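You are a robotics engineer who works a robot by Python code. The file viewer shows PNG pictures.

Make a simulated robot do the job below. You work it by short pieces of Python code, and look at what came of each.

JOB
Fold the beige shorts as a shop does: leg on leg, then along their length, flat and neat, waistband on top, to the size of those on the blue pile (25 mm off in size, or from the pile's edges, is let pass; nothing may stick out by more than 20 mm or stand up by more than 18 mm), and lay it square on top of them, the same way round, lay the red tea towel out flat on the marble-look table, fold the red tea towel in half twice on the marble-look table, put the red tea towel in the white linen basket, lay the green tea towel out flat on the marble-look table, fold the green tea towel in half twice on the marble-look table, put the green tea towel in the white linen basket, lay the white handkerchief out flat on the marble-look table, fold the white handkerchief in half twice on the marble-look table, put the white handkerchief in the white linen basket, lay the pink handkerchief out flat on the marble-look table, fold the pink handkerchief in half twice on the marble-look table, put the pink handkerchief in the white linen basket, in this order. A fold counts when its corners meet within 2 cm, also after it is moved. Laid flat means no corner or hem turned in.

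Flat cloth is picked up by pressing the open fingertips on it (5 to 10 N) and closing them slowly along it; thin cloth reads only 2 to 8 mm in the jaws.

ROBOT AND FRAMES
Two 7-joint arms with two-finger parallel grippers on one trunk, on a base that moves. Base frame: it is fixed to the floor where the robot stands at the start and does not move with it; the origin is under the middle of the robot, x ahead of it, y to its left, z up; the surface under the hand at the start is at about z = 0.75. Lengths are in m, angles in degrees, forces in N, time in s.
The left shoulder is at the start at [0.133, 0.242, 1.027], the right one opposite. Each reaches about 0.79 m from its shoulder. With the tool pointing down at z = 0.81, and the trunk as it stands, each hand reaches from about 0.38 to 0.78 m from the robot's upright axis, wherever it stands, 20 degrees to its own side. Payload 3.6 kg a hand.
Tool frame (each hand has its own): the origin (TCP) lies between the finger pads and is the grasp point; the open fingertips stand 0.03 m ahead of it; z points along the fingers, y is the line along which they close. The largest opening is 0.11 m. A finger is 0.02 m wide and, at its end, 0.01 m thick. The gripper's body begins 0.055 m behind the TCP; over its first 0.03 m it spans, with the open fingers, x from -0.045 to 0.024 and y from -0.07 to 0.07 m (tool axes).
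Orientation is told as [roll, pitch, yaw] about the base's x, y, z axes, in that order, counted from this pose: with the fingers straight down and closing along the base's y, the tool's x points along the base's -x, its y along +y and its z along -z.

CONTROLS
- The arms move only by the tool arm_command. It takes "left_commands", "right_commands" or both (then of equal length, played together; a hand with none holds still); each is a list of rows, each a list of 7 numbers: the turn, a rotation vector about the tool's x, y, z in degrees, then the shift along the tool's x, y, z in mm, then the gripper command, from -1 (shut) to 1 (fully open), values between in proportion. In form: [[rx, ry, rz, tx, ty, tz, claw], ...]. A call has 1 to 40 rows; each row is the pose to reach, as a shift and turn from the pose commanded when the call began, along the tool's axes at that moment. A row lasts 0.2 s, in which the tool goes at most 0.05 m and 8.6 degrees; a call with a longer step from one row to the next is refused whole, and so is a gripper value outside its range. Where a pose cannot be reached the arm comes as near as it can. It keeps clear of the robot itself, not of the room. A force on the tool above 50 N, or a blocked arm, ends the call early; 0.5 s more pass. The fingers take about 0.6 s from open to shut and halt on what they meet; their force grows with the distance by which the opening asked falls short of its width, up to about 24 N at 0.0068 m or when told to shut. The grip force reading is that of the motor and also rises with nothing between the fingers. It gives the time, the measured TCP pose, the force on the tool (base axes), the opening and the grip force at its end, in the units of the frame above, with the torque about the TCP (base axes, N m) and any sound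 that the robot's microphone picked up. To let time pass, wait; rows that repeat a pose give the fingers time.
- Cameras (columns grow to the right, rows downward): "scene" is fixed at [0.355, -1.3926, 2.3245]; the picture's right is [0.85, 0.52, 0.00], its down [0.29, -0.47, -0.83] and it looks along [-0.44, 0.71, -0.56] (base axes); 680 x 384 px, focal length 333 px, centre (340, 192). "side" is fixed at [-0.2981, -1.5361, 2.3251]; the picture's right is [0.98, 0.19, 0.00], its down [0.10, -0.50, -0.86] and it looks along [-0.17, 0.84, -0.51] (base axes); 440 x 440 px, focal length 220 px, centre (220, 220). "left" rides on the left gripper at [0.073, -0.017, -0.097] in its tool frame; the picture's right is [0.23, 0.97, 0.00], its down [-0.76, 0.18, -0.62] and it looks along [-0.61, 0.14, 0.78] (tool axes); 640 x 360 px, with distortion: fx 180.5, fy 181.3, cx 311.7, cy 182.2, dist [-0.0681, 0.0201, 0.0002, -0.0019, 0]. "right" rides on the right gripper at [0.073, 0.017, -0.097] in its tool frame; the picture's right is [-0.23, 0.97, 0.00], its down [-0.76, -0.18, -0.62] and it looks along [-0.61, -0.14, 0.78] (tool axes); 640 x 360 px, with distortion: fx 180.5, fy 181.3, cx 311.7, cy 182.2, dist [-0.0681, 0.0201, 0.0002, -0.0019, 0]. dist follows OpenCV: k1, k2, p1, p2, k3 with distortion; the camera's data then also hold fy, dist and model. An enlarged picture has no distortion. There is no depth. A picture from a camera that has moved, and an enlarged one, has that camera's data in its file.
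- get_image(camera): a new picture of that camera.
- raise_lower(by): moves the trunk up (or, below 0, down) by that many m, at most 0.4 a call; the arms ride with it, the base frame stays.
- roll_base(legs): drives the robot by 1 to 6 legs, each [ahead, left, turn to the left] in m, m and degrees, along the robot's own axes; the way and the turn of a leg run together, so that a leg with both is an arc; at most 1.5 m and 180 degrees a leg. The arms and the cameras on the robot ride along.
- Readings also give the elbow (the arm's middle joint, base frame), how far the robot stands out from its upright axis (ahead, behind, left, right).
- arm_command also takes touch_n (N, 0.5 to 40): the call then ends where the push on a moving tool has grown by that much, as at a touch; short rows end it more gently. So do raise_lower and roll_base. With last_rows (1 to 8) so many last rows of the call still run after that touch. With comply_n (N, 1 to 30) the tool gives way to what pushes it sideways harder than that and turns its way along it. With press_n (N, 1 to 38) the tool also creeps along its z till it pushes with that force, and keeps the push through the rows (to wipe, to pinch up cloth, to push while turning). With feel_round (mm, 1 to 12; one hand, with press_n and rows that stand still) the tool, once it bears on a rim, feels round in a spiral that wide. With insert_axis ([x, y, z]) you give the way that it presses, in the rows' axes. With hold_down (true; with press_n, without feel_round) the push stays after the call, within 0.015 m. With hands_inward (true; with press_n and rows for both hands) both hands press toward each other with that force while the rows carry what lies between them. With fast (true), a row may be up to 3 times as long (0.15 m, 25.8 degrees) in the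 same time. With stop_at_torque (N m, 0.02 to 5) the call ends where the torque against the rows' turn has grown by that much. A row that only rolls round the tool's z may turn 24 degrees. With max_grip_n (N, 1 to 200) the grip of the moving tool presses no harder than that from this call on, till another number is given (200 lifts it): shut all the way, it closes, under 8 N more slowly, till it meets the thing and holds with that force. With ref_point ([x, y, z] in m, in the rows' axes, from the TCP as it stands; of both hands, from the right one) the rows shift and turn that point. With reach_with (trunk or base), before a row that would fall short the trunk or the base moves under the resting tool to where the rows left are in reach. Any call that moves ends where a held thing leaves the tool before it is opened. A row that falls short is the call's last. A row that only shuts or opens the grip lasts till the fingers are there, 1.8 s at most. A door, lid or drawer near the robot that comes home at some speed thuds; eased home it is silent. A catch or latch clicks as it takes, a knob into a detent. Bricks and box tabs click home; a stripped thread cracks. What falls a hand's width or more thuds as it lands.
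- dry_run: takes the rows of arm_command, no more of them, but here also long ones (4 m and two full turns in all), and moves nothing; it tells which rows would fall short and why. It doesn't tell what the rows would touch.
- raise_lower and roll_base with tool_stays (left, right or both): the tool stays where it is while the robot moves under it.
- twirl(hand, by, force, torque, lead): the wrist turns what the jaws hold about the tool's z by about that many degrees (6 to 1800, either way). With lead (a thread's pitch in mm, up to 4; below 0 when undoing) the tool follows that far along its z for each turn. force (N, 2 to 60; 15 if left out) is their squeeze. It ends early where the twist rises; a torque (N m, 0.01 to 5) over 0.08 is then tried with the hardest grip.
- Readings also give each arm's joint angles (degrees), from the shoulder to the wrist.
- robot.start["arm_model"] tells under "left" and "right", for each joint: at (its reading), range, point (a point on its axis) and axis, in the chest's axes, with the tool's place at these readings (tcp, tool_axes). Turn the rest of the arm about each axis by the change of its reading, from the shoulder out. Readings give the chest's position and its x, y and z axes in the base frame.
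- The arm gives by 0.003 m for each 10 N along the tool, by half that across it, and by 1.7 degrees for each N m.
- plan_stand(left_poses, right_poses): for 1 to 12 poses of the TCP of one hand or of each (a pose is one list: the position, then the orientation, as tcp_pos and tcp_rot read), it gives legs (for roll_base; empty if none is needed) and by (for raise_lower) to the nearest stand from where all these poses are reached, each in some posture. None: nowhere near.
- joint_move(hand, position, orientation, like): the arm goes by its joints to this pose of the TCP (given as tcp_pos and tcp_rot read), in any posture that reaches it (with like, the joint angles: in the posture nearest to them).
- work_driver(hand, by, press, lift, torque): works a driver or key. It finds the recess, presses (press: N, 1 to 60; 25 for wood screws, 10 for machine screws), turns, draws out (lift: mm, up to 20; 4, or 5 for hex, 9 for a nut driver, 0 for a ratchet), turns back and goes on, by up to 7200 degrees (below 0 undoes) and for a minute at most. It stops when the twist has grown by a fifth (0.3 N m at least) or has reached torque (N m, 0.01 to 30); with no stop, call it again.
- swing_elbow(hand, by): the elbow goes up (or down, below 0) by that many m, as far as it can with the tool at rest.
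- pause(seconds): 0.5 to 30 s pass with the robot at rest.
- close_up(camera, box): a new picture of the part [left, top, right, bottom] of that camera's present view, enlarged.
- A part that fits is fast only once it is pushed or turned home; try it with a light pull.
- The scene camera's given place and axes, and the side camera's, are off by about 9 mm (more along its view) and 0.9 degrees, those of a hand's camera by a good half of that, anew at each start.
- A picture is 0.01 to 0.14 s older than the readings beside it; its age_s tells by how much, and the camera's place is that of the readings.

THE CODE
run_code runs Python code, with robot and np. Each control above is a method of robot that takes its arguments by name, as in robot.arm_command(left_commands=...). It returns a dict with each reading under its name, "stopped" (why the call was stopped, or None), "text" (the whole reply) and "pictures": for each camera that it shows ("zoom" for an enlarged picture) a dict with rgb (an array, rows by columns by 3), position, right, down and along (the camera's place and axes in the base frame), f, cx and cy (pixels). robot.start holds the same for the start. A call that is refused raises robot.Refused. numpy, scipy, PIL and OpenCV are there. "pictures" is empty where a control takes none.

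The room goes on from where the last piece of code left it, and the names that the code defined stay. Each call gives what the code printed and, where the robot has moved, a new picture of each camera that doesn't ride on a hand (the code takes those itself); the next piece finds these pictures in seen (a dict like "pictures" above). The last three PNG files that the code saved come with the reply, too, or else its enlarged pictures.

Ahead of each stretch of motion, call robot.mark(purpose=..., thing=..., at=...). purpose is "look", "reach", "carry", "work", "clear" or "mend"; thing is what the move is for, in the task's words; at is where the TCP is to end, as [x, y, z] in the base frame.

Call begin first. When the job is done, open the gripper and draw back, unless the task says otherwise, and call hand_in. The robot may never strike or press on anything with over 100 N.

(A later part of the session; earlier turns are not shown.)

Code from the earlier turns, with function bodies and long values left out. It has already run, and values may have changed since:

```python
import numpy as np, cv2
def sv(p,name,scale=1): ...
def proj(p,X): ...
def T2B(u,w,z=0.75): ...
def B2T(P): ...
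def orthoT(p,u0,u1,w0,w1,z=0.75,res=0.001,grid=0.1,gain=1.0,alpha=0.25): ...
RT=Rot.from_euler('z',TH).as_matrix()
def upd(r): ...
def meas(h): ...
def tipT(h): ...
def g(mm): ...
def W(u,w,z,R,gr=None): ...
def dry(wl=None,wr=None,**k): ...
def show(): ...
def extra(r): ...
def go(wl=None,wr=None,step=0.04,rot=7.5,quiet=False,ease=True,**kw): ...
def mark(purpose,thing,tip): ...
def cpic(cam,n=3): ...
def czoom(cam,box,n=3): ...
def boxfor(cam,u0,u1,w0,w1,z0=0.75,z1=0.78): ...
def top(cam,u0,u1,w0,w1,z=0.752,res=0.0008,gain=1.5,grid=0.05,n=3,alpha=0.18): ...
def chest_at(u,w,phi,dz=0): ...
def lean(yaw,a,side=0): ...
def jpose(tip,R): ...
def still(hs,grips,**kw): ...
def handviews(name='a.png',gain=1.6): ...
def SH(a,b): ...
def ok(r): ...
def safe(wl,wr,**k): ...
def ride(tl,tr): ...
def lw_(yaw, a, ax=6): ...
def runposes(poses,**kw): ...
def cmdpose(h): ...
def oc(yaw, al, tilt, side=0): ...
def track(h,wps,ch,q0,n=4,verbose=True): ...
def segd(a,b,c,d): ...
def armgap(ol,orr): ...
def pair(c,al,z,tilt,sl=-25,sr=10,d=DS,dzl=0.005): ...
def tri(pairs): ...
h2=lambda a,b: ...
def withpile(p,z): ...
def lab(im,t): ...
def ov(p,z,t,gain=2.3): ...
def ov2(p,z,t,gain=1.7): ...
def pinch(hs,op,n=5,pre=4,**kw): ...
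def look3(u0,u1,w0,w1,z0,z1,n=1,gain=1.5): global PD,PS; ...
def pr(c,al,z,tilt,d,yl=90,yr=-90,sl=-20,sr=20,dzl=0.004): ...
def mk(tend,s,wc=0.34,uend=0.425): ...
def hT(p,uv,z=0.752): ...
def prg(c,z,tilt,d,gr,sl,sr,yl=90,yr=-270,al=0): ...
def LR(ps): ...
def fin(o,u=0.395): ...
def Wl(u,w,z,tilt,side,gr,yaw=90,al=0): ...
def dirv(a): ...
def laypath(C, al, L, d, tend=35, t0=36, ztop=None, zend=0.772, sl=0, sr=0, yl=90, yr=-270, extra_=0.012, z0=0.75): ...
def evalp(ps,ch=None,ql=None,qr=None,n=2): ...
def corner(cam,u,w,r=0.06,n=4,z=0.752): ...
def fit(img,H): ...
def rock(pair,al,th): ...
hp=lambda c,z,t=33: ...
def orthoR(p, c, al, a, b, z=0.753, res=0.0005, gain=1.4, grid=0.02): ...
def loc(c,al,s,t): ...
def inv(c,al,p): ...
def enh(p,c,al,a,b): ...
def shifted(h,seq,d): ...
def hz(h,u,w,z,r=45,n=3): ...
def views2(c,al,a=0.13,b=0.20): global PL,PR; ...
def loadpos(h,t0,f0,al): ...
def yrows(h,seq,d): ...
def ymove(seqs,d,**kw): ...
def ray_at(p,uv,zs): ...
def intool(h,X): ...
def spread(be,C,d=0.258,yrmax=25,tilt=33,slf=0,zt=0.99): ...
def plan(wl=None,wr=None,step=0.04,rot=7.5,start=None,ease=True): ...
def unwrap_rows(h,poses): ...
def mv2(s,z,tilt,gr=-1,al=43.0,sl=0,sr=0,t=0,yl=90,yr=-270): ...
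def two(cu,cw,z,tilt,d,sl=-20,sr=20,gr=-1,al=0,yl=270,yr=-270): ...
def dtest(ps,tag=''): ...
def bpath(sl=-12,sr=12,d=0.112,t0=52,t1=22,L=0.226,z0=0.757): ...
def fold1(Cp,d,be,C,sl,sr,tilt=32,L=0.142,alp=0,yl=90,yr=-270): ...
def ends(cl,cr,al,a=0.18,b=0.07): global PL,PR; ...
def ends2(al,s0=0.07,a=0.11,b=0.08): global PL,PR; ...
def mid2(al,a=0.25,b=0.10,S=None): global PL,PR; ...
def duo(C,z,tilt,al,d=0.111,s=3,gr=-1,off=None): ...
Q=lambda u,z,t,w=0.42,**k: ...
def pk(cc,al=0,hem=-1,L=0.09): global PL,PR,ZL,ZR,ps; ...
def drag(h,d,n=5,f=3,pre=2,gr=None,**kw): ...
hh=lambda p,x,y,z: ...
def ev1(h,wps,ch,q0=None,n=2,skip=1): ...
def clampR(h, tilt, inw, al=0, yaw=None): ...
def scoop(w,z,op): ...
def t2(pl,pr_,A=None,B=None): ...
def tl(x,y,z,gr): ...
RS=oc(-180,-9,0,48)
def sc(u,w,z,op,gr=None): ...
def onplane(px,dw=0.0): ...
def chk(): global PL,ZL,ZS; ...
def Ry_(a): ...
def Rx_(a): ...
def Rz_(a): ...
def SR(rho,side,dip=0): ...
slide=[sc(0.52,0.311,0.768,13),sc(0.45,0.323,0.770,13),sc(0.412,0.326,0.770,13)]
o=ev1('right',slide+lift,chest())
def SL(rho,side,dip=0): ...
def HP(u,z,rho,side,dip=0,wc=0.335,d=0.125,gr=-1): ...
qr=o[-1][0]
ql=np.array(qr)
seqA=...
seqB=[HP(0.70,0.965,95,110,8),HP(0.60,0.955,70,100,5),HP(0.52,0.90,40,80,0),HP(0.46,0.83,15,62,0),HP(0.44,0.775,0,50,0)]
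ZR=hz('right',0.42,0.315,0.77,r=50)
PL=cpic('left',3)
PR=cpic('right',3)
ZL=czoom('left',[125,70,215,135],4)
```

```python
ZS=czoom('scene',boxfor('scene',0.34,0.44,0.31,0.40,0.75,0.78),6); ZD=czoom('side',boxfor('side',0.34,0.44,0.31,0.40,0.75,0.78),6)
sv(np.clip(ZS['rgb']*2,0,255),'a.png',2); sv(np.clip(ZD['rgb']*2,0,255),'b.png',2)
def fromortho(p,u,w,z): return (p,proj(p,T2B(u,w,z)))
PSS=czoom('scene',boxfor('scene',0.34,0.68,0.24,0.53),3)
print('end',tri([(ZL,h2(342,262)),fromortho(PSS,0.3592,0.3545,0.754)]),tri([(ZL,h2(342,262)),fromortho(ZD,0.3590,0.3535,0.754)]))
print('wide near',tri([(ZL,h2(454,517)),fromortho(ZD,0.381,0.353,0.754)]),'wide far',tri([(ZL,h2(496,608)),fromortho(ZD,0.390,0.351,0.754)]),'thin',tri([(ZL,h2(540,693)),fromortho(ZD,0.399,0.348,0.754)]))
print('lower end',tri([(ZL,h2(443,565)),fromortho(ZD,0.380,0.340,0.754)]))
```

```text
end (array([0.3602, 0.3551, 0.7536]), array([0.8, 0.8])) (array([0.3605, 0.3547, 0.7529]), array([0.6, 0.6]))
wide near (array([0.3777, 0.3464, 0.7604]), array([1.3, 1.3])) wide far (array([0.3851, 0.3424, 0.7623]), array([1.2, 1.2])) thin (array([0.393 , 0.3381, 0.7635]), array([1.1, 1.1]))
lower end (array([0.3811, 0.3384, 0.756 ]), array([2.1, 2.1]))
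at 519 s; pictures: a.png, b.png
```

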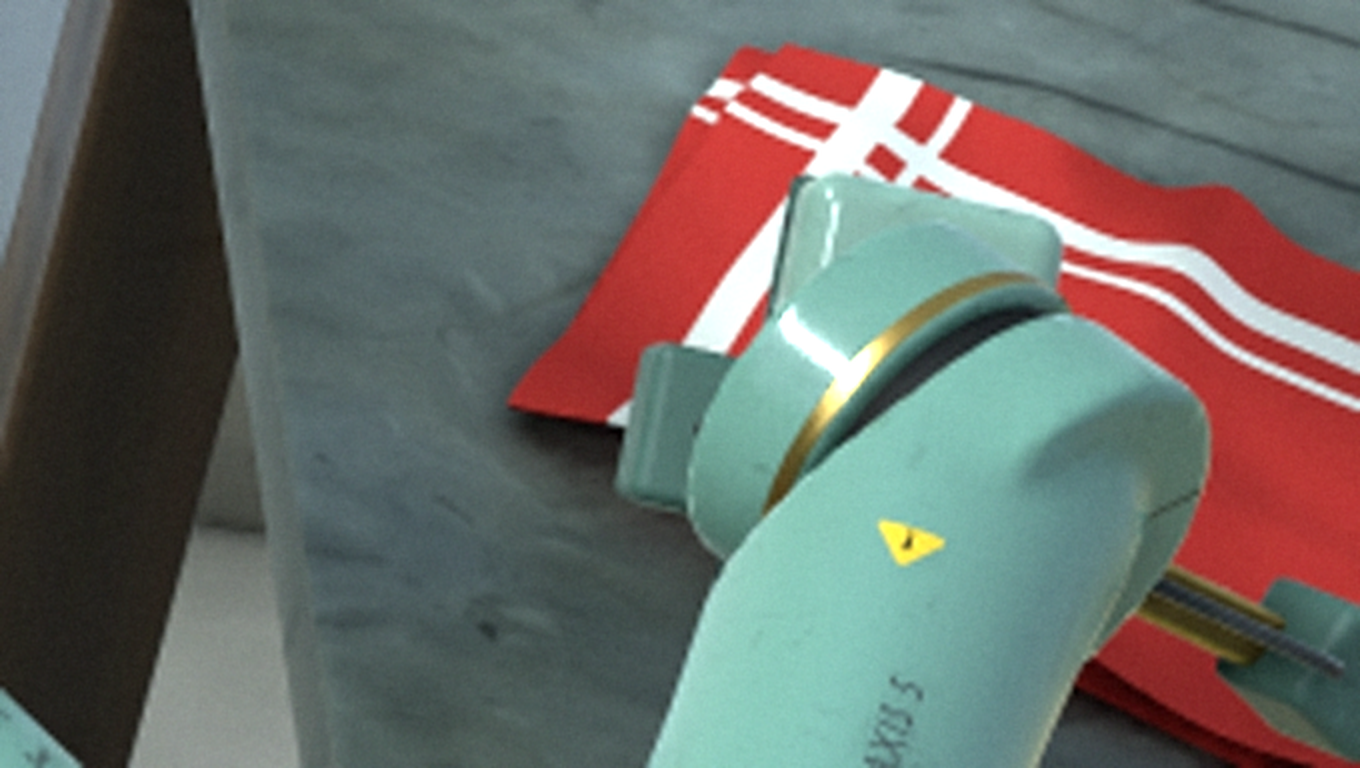

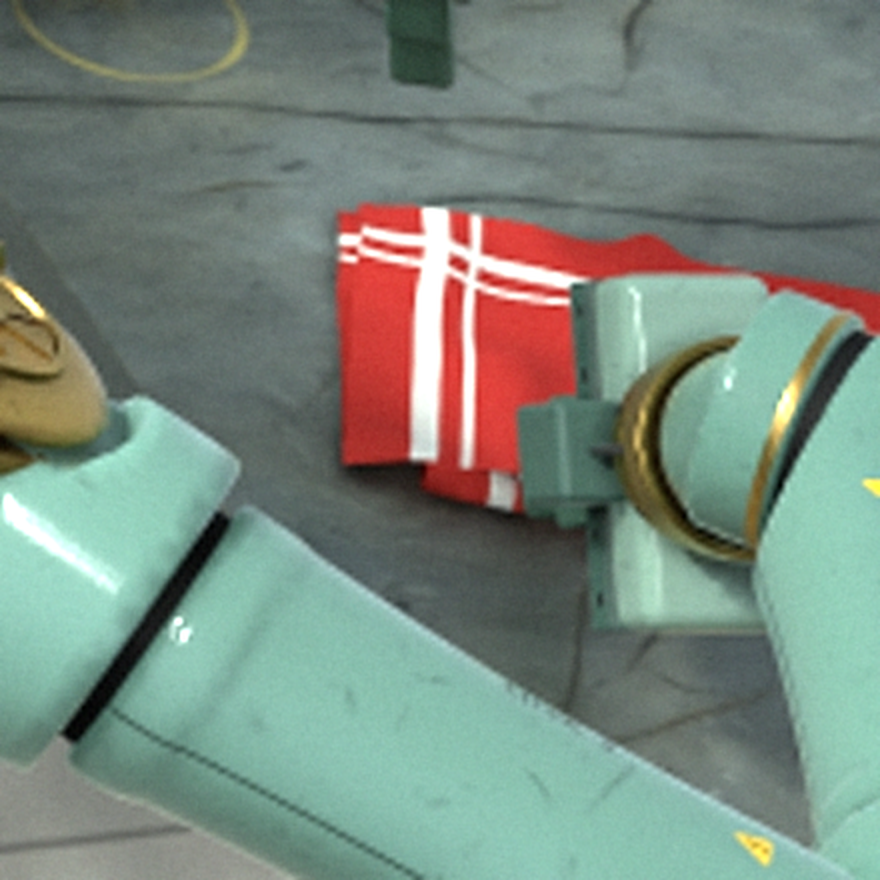

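```python
wl=[W(0.452,0.41,0.80,oc(-18,0,5),g(34)),W(0.455,0.385,0.768,oc(-10,0,0),g(34))]
wr=[sc(0.35,0.295,0.778,24),sc(0.287,0.283,0.765,30)]
r=dry(wl+[W(0.364,0.381,0.757,oc(6,0,0),g(34))],wr+[sc(0.293,0.336,0.742,30)])
if ok(r):
    mark('mend','red tea towel, second fold',(0.364,0.381,0.757))
    go(wl,wr,step=0.025)
    p,R=meas('left'); v=R.T@(RT@np.array([-91.,-4,0])); 
    rows=[[0,0,0,0,0,0,g(34)]]*5+[[0,0,float(-16*s),float(v[0]*s),float(v[1]*s),0,g(34)] for s in (0.06,0.18,0.34,0.52,0.70,0.86,0.96,1)]
    r=upd(robot.arm_command(left_commands=rows,press_n=3)); extra(r); show()
    ZR=hz('right',0.295,0.325,0.752,r=55); sv(np.clip(ZR['rgb']*2.0,0,255),'a.png',2)
    PL=cpic('left',3); sv(np.clip(PL['rgb']*1.6,0,255),'b.png',1.5)
    sv(np.hstack([top('scene',0.25,0.60,0.24,0.53,z=0.754,res=0.0005,grid=0.02,gain=1.7),top('side',0.25,0.60,0.24,0.53,z=0.754,res=0.0005,grid=0.02,gain=1.7)]),'c.png',1.2)
```

```text
dry 9 rows: every row is in reach
  >> left joints allow a turn about the tool's z of: [30.0, -340.0] | right joints allow a turn about the tool's z of: [150.0, -310.0]
left tip [0.4553 0.3853 0.7681] rot [0.0, 0.0, 10.2] F [-0.6, 0.2, -0.5] w 0.0346 gf 0.1 elb [0.334 0.62  1.108] q [126.5, 12.6, -121.6, 90.6, -91.7, 74.9, -142.0]
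right tip [0.2888 0.293  0.7775] rot [-47.9, -0.1, -168.9] F [-0.3, 0.3, -0.5] w 0.0294 gf 0.1 elb [ 0.203 -0.152  0.934] q [79.5, 56.5, -84.1, 141.2, -129.8, 50.0, 80.2]
t 520.7 base [-0.099  0.335] -0.4 chest [0.015 0.335 1.033] stopped None
  >> left joints allow a turn about the tool's z of: [70.0, -310.0]
left tip [0.3642 0.3816 0.7571] rot [-0.1, -0.3, 26.0] F [0.0, 0.2, 0.9] w 0.0335 gf 0.1 elb [0.329 0.633 1.117] q [128.3, 15.2, -120.9, 111.7, -99.7, 70.5, -104.4]
right tip [0.2889 0.2922 0.7773] rot [-47.8, -0.1, -168.9] F [-0.3, 0.0, -0.6] w 0.0294 gf 0.1 elb [ 0.203 -0.152  0.934] q [79.5, 56.7, -84.1, 141.1, -129.5, 49.8, 79.9]
t 523.7 base [-0.099  0.335] -0.4 chest [0.014 0.335 1.033] stopped None
at 524 s; pictures: scene, side, a.png, b.png, c.png
```

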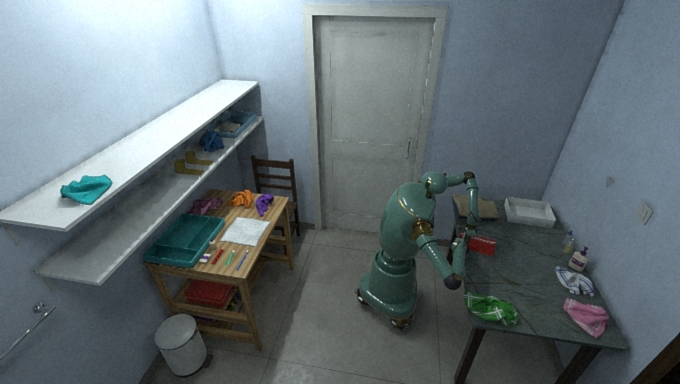

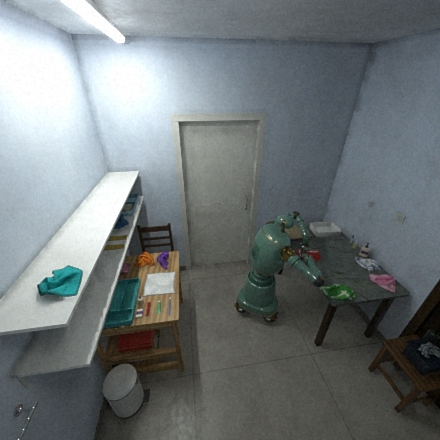

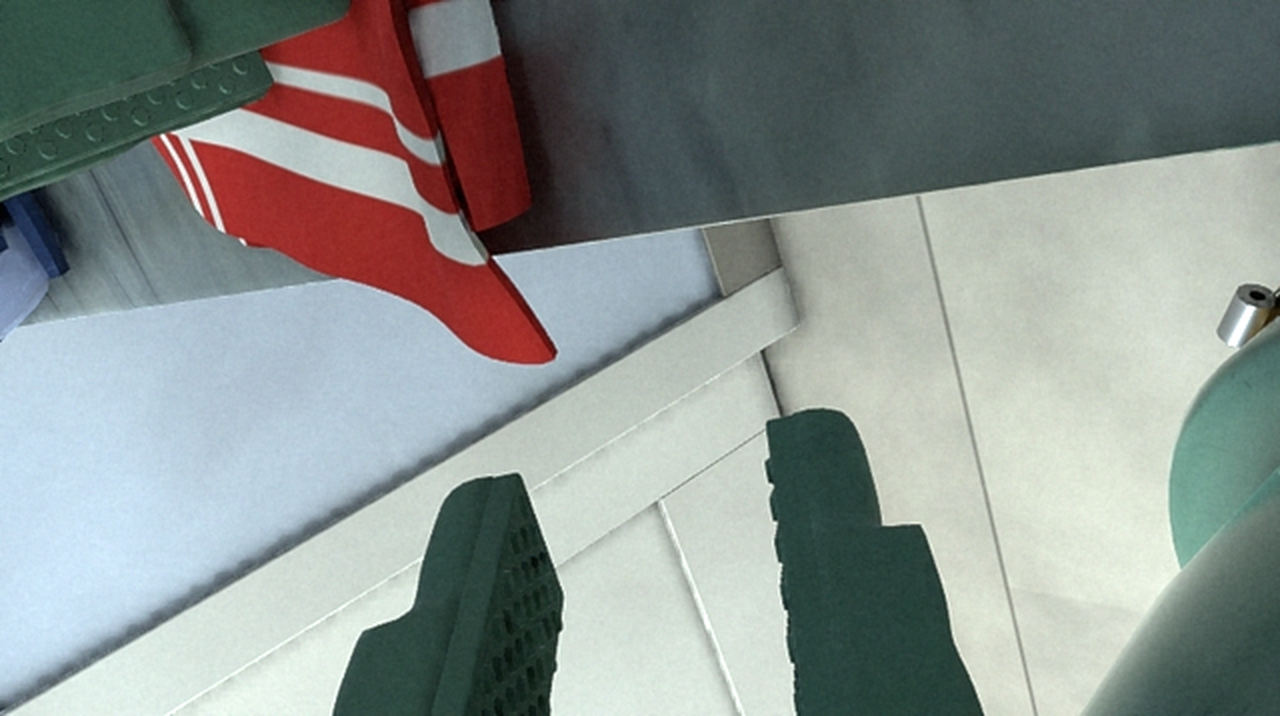

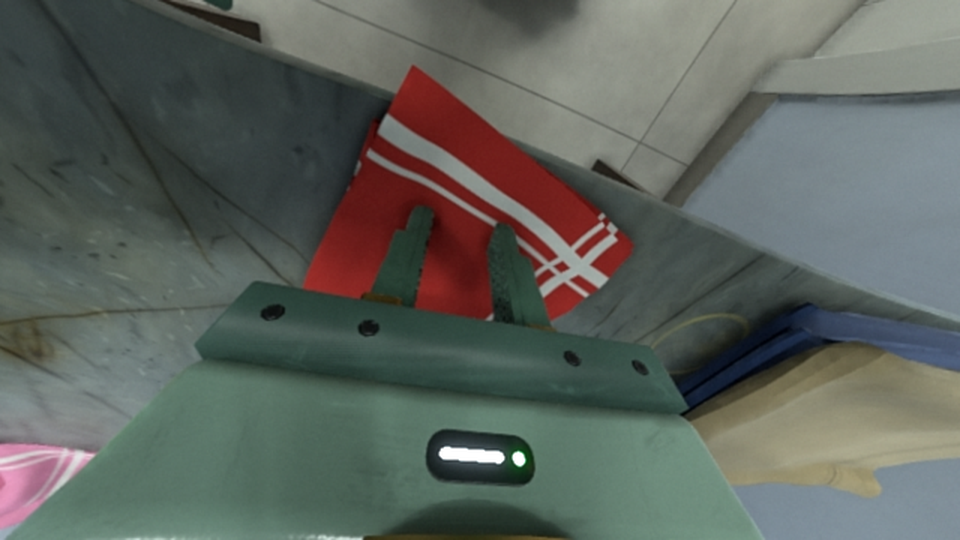

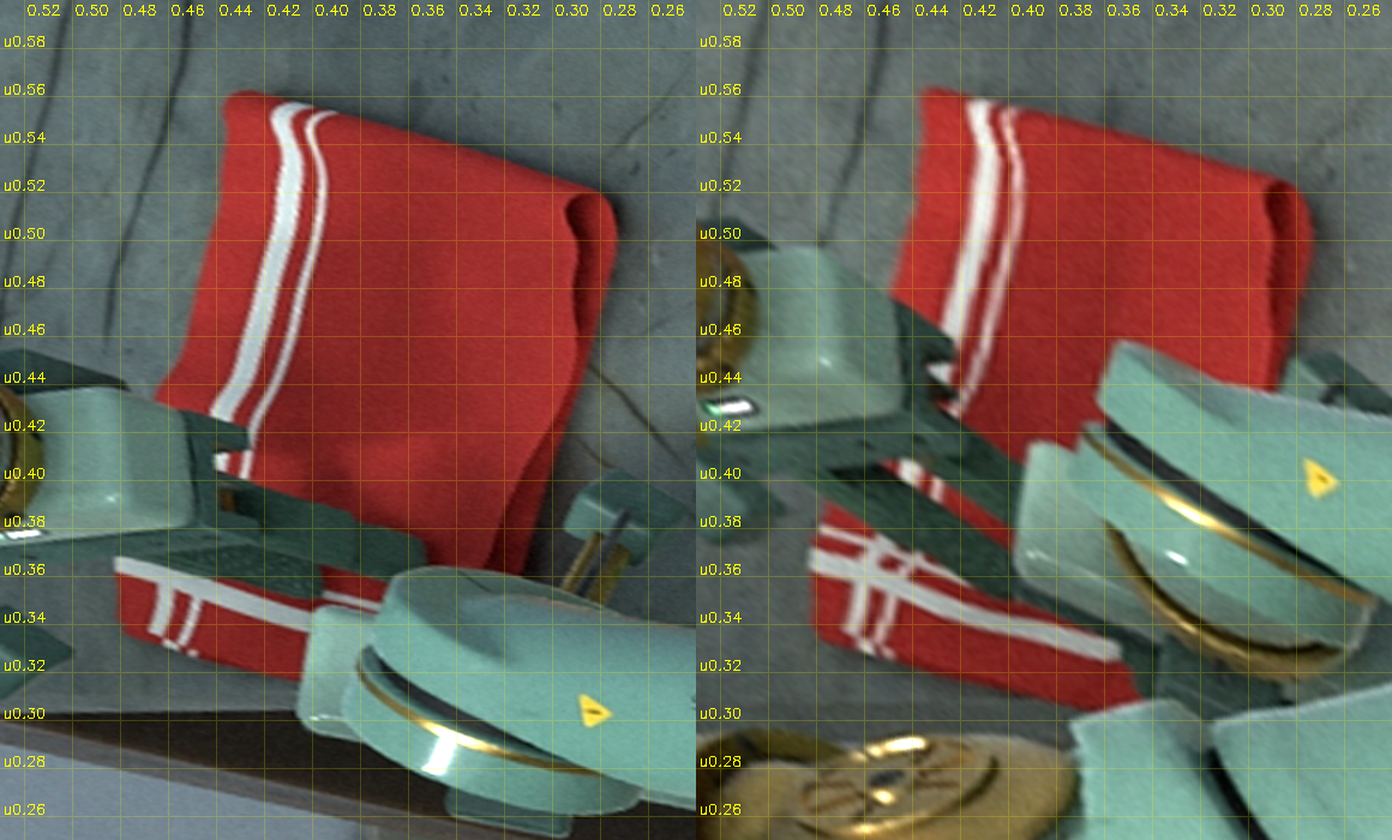

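```python
print('end',tri([(ZR,h2(555,357)),(PL,(413/1.5,66/1.5))]),'wide near',tri([(ZR,h2(488,262)),(PL,(387/1.5,113/1.5))]),'wide far',tri([(ZR,h2(460,213)),(PL,(378/1.5,133/1.5))]))
for z in(0.748,0.750,0.752): print(z,'edge R',hT(ZR,(495,254),z),hT(ZR,(900,200),z),hT(ZR,(335,279),z),'lower end',hT(ZR,(528,207),z+0.001))
print('edge L',hh(PL,393,95,0.753),hh(PL,510,138,0.753),'end L',hh(PL,413,66,0.755))
for z in(0.752,0.755,0.758): print(z,hT(ZR,(555,357),z))
```

```text
end (array([0.2979, 0.3385, 0.758 ]), array([1.9, 1.9])) wide near (array([0.3162, 0.3333, 0.765 ]), array([2., 2.])) wide far (array([0.3242, 0.3314, 0.767 ]), array([1.9, 1.9]))
0.748 edge R [0.31388211 0.36317311 0.748     ] [0.31489816 0.26918034 0.748     ] [0.31226506 0.43871574 0.748     ] lower end [0.32092467 0.34488664 0.749     ]
0.75 edge R [0.31449077 0.3594399  0.75      ] [0.31548658 0.26731988 0.75      ] [0.31290594 0.43347738 0.75      ] lower end [0.32139773 0.34148388 0.751     ]
0.752 edge R [0.31509943 0.35570669 0.752     ] [0.31607499 0.26545943 0.752     ] [0.31354682 0.42823902 0.752     ] lower end [0.32187078 0.33808111 0.753     ]
edge L [0.3092 0.3316 0.753 ] [0.3078 0.3855 0.753 ] end L [0.2963 0.3376 0.755 ]
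0.752 [0.29669616 0.34986461 0.752     ]
0.755 [0.29818199 0.34444664 0.755     ]
0.758 [0.29966782 0.33902867 0.758     ]
at 524 s; pictures: none, as the robot has not moved
```

```python
drag('left',(-9,0),n=3,f=3,pre=1)
wl=[W(0.365,0.40,0.80,oc(5,0,0,-8),g(34)),W(0.41,0.47,0.87,oc(0,0,0,-30),g(34))]
go(wl,None,step=0.03,quiet=True)
go(None,[sc(0.294,0.318,0.748,30),sc(0.299,0.349,0.7465,28)],step=0.015)
ZR=hz('right',0.30,0.34,0.756,r=50); sv(np.clip(ZR['rgb']*2.0,0,255),'a.png',2)
PL=cpic('left',3); sv(np.clip(PL['rgb']*1.6,0,255),'b.png',1.5)
```

```text
>> left joints allow a turn about the tool's z of: [70.0, -310.0]
  >> left joints allow a turn about the tool's z of: [20.0, -330.0]
  >> right joints allow a turn about the tool's z of: [130.0, -310.0]
left tip [0.4097 0.4699 0.8695] rot [-30.0, 0.3, 20.3] F [0.4, 0.5, -0.7] w 0.0336 gf 0.0 elb [0.234 0.809 1.094] q [129.6, 52.9, -110.0, 113.9, -79.9, 67.6, -146.2]
right tip [0.3009 0.3585 0.7561] rot [-47.8, -0.1, -168.8] F [0.1, 0.0, -0.4] w 0.0294 gf 0.1 elb [ 0.249 -0.09   0.898] q [77.4, 41.1, -85.5, 133.3, -141.3, 54.6, 87.5]
t 528.4 base [-0.099  0.335] -0.4 chest [0.014 0.336 1.033] stopped None
at 528 s; pictures: scene, side, a.png, b.png
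```

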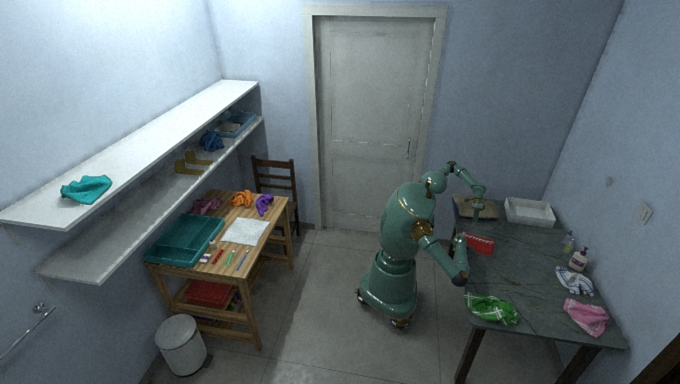

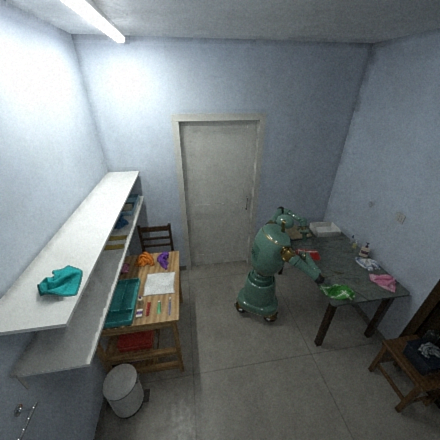

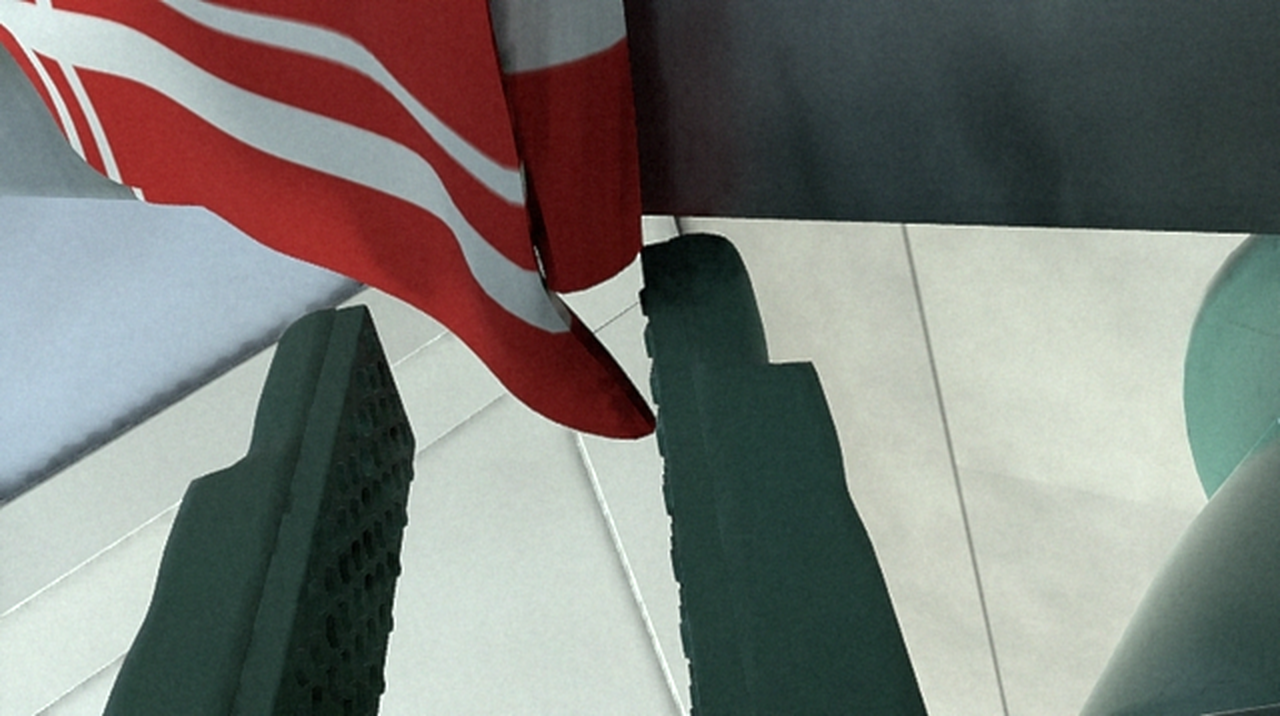

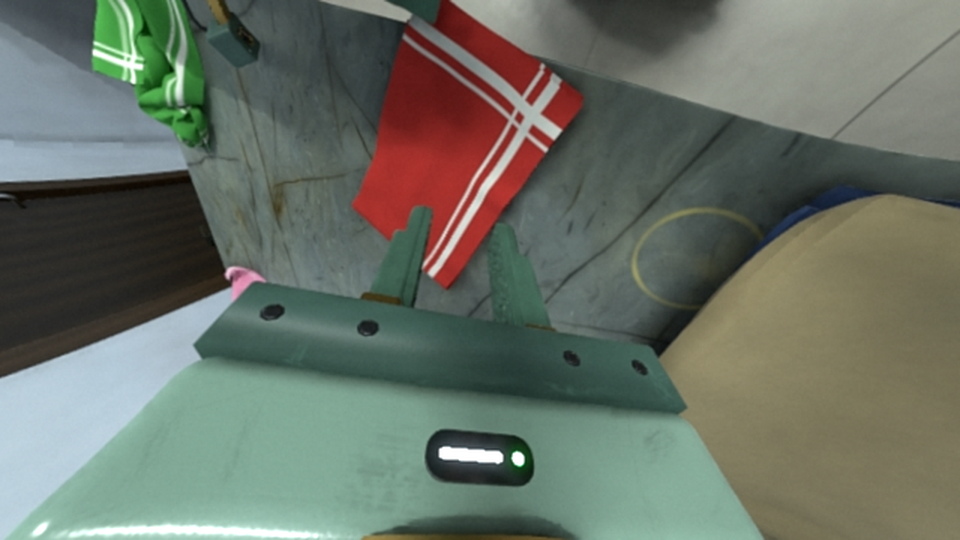

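```python
go(None,[sc(0.295,0.350,0.748,22),sc(0.295,0.351,0.751,13)],step=0.005,quiet=True)
go(None,[sc(0.295,0.352,0.754,2,-1)],step=0.004,quiet=True); still(['right'],[-1]); show()
go(None,[W(0.297,0.353,0.775,RS,-1),W(0.315,0.35,0.81,Ry_(10)@oc(-180,-5,0,52),-1)],step=0.02)
ZR=hz('right',*tipT('right'),r=70); sv(np.clip(ZR['rgb']*2.0,0,255),'a.png',2)
PL=cpic('left',3); sv(np.clip(PL['rgb']*1.6,0,255),'b.png',1.5)
```

```text
>> right joints allow a turn about the tool's z of: [130.0, -310.0]
  >> right joints allow a turn about the tool's z of: [130.0, -310.0]
  >> left_mean force: [0.3, 0.35, -0.76] | right_mean force: [-0.22, 0.27, -0.67] | right joints allow a turn about the tool's z of: [130.0, -310.0]
left tip [0.4096 0.4699 0.8695] rot [-30.0, 0.3, 20.3] F [0.5, 0.2, -0.8] w 0.0336 gf 0.0 elb [0.234 0.809 1.094] q [129.6, 52.9, -110.0, 113.9, -79.9, 67.6, -146.2]
right tip [0.2957 0.3524 0.7554] rot [-48.2, -0.1, -169.2] F [-0.2, 0.3, -0.7] w 0.0025 gf 24.1 elb [ 0.242 -0.098  0.897] q [76.2, 42.8, -85.2, 134.8, -142.5, 54.3, 88.0]
t 530.3 base [-0.099  0.335] -0.4 chest [0.014 0.336 1.033] stopped None
  >> right joints allow a turn about the tool's z of: [150.0, -250.0]
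left tip [0.4096 0.47   0.8695] rot [-30.0, 0.3, 20.3] F [0.4, 0.3, -0.7] w 0.0336 gf 0.1 elb [0.234 0.809 1.094] q [129.6, 52.9, -110.0, 113.9, -79.9, 67.6, -146.2]
right tip [0.3144 0.3503 0.8106] rot [-51.2, -9.4, -164.8] F [-0.4, 0.3, -0.8] w 0.0025 gf 23.2 elb [ 0.255 -0.103  0.93 ] q [83.9, 44.0, -79.9, 128.8, -110.1, 51.8, 73.2]
t 531.7 base [-0.099  0.335] -0.4 chest [0.014 0.336 1.033] stopped None
at 532 s; pictures: scene, side, a.png, b.png
```

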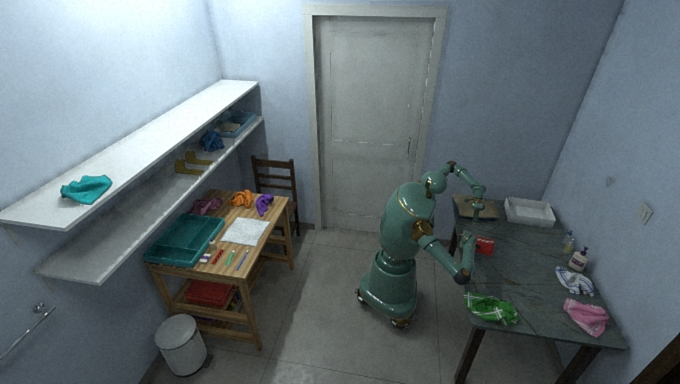

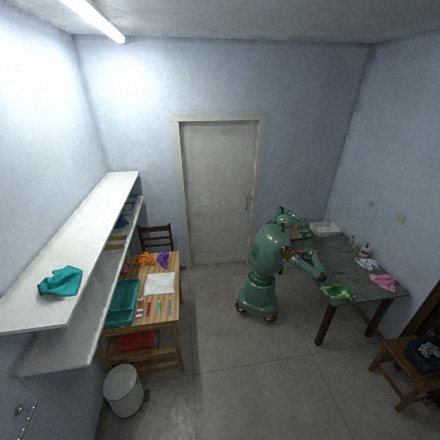

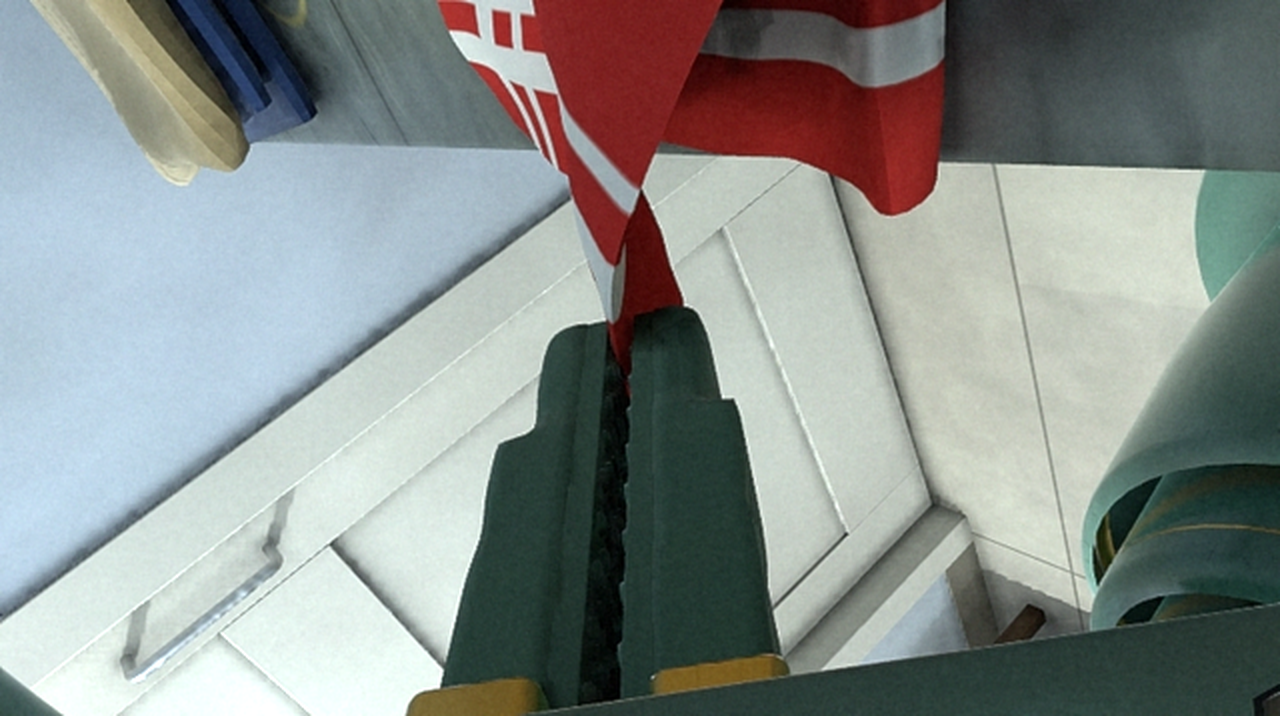

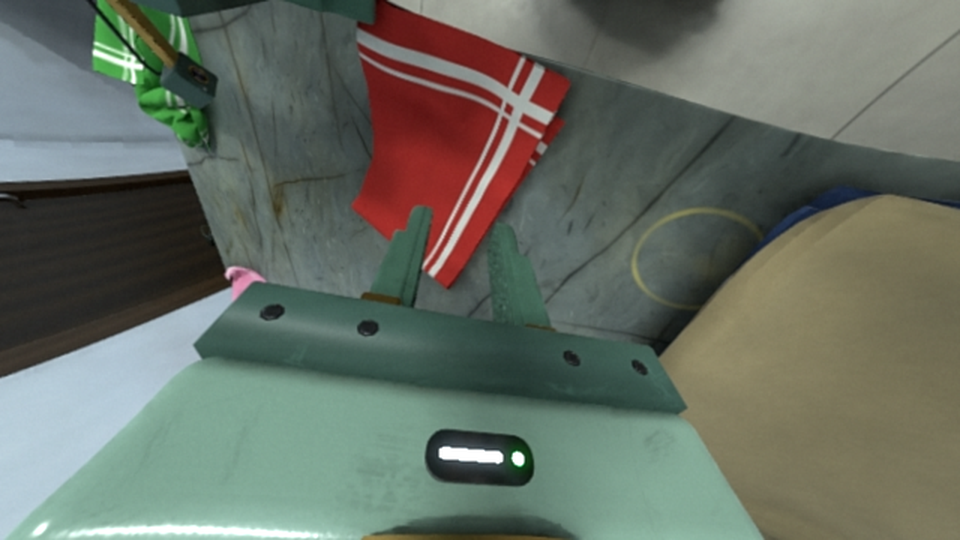

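```python
wr=[W(0.37,0.335,0.89,SR(35,65,3),-1),W(0.44,0.315,0.98,SR(65,85,10),-1),W(0.47,0.295,1.08,SR(85,100,16),-1),W(0.46,0.28,1.18,SR(90,103,18),-1),W(0.45,0.27,1.27,SR(90,103,18),-1)]
wl=[W(0.43,0.50,0.92,SL(20,45,0),g(40)),W(0.44,0.51,0.99,SL(45,65,5),g(40)),W(0.45,0.50,1.06,SL(70,85,10),g(40)),W(0.45,0.48,1.12,SL(85,98,12),g(40)),W(0.45,0.46,1.17,SL(90,100,12),g(40))]
r=dry(wl,wr)
if ok(r):
    mark('mend','red tea towel, second fold',(0.45,0.27,1.27))
    go(wl,wr,step=0.035,rot=7)
    robot.pause(seconds=1.0)
    look3(0.35,0.55,0.15,0.45,0.76,1.30,n=3)
    PL=cpic('left',3); PR=cpic('right',3)
    sv(np.clip(np.vstack([PL['rgb'],PR['rgb']])*1.5,0,255),'c.png',1.5)
```

```text
dry 19 rows: every row is in reach
  >> left joints allow a turn about the tool's z of: [110.0, -270.0] | right joints allow a turn about the tool's z of: [60.0, -310.0]
left tip [0.4503 0.4586 1.1704] rot [-10.2, 78.0, 109.8] F [1.7, 0.1, -2.3] w 0.0396 gf 0.1 elb [0.183 0.83  1.138] q [148.2, 59.1, -107.5, 99.6, -22.9, 54.3, -74.9]
right tip [0.4521 0.2707 1.269 ] rot [-12.3, -72.1, 109.3] F [-0.4, 0.1, -1.2] w 0.0024 gf 23.8 elb [ 0.259 -0.091  1.139] q [131.8, 40.7, -64.2, 84.9, -68.4, 72.6, 137.8]
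t 536.1 base [-0.099  0.335] -0.4 chest [0.014 0.336 1.033] stopped None
at 542 s; pictures: scene, side, a.png, b.png, c.png
```

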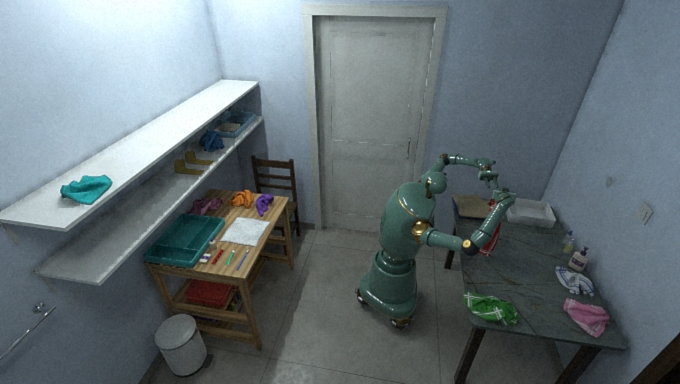

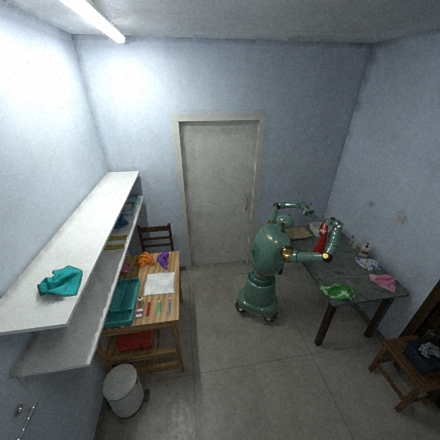

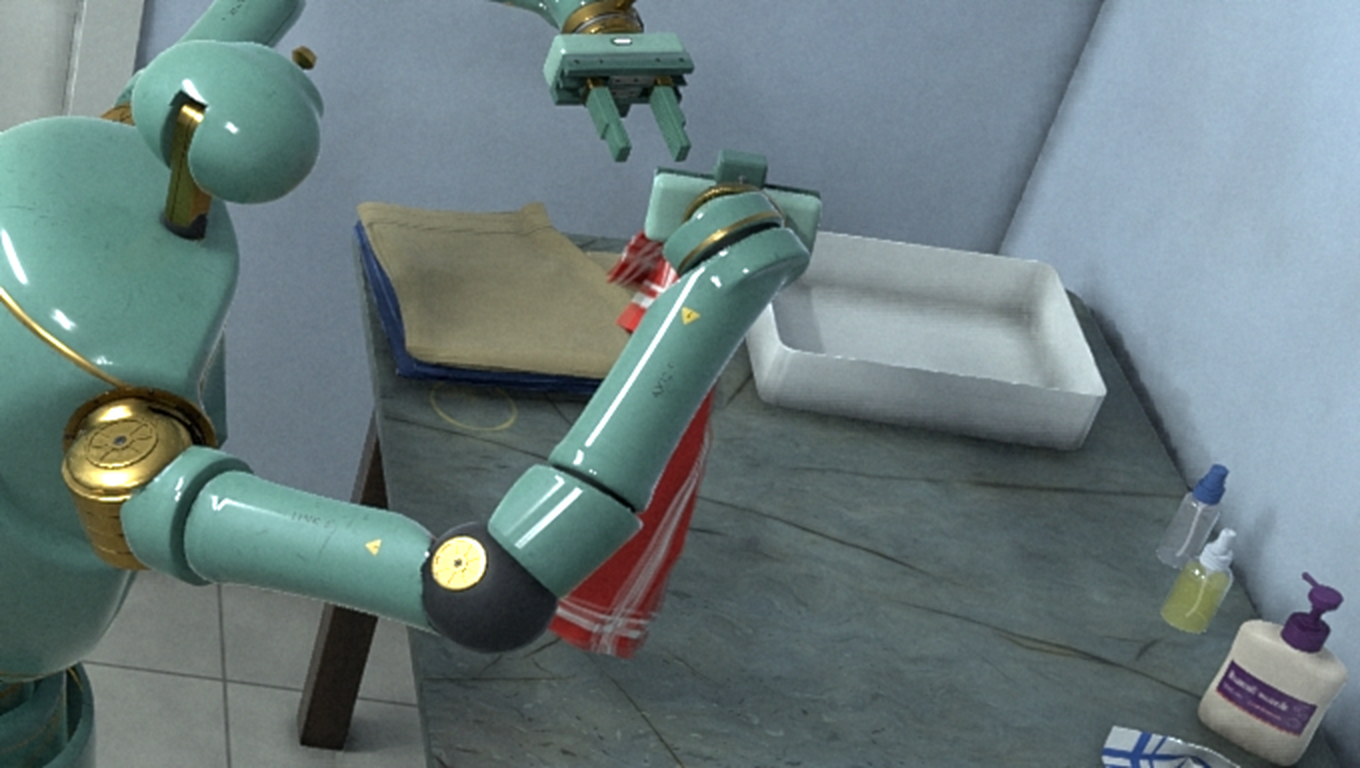

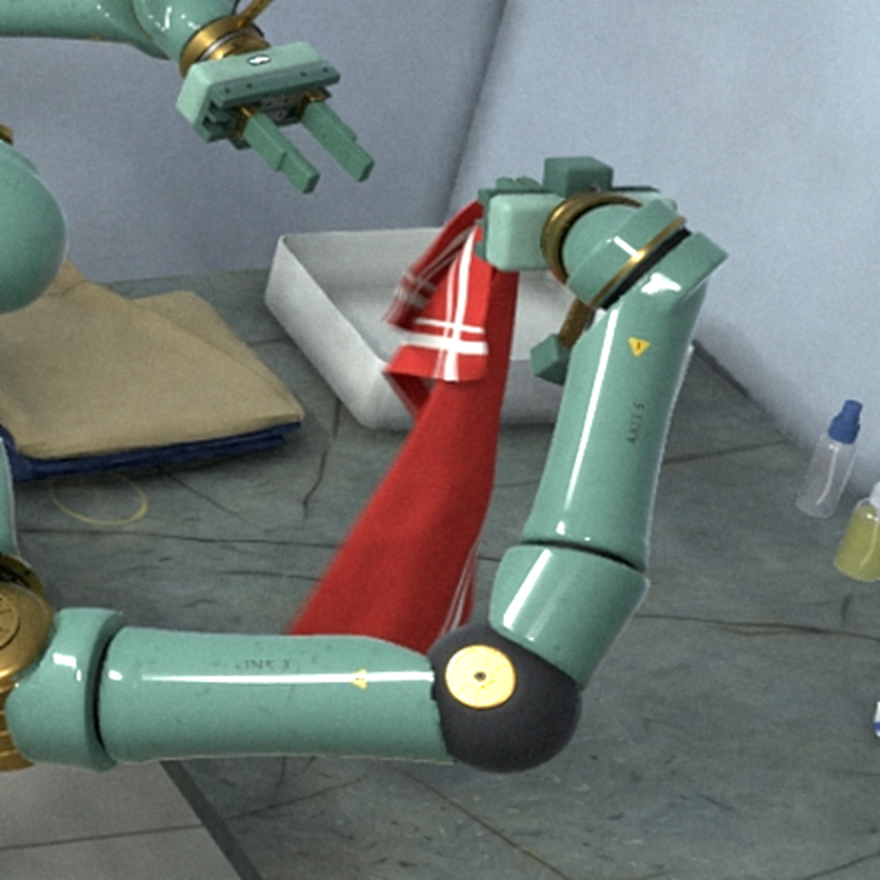

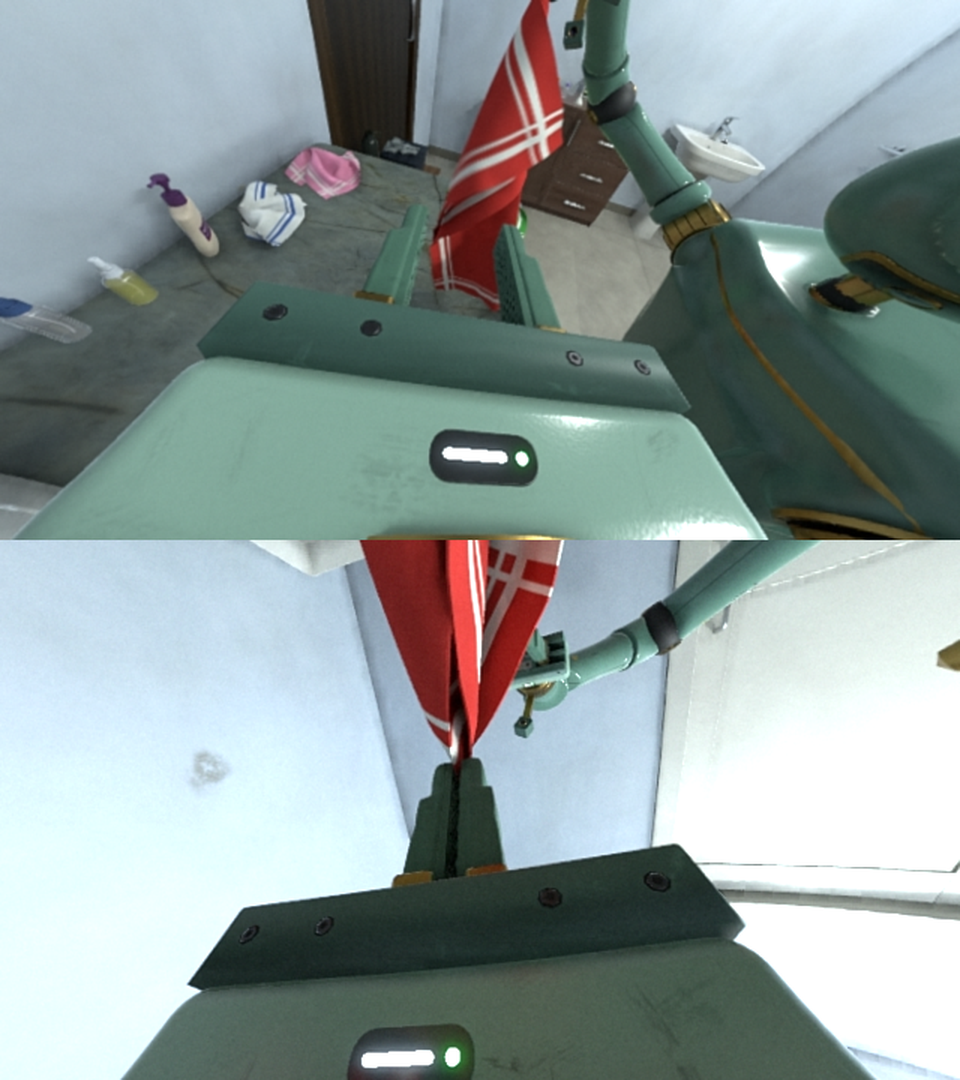

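```python
ZS=czoom('scene',boxfor('scene',0.38,0.50,0.22,0.38,1.08,1.28),2); ZD=czoom('side',boxfor('side',0.38,0.50,0.22,0.38,1.08,1.28),2)
ZL=czoom('left',[230,0,450,215],1); ZR=czoom('right',[200,0,420,160],1)
sv(np.clip(ZD['rgb']*1.8,0,255),'a.png',2); sv(np.clip(ZS['rgb']*1.8,0,255),'b.png',2)
sv(np.clip(np.vstack([ZL['rgb'],ZR['rgb']])*1.6,0,255),'c.png',2)
```

```text
at 542 s; pictures: a.png, b.png, c.png
```

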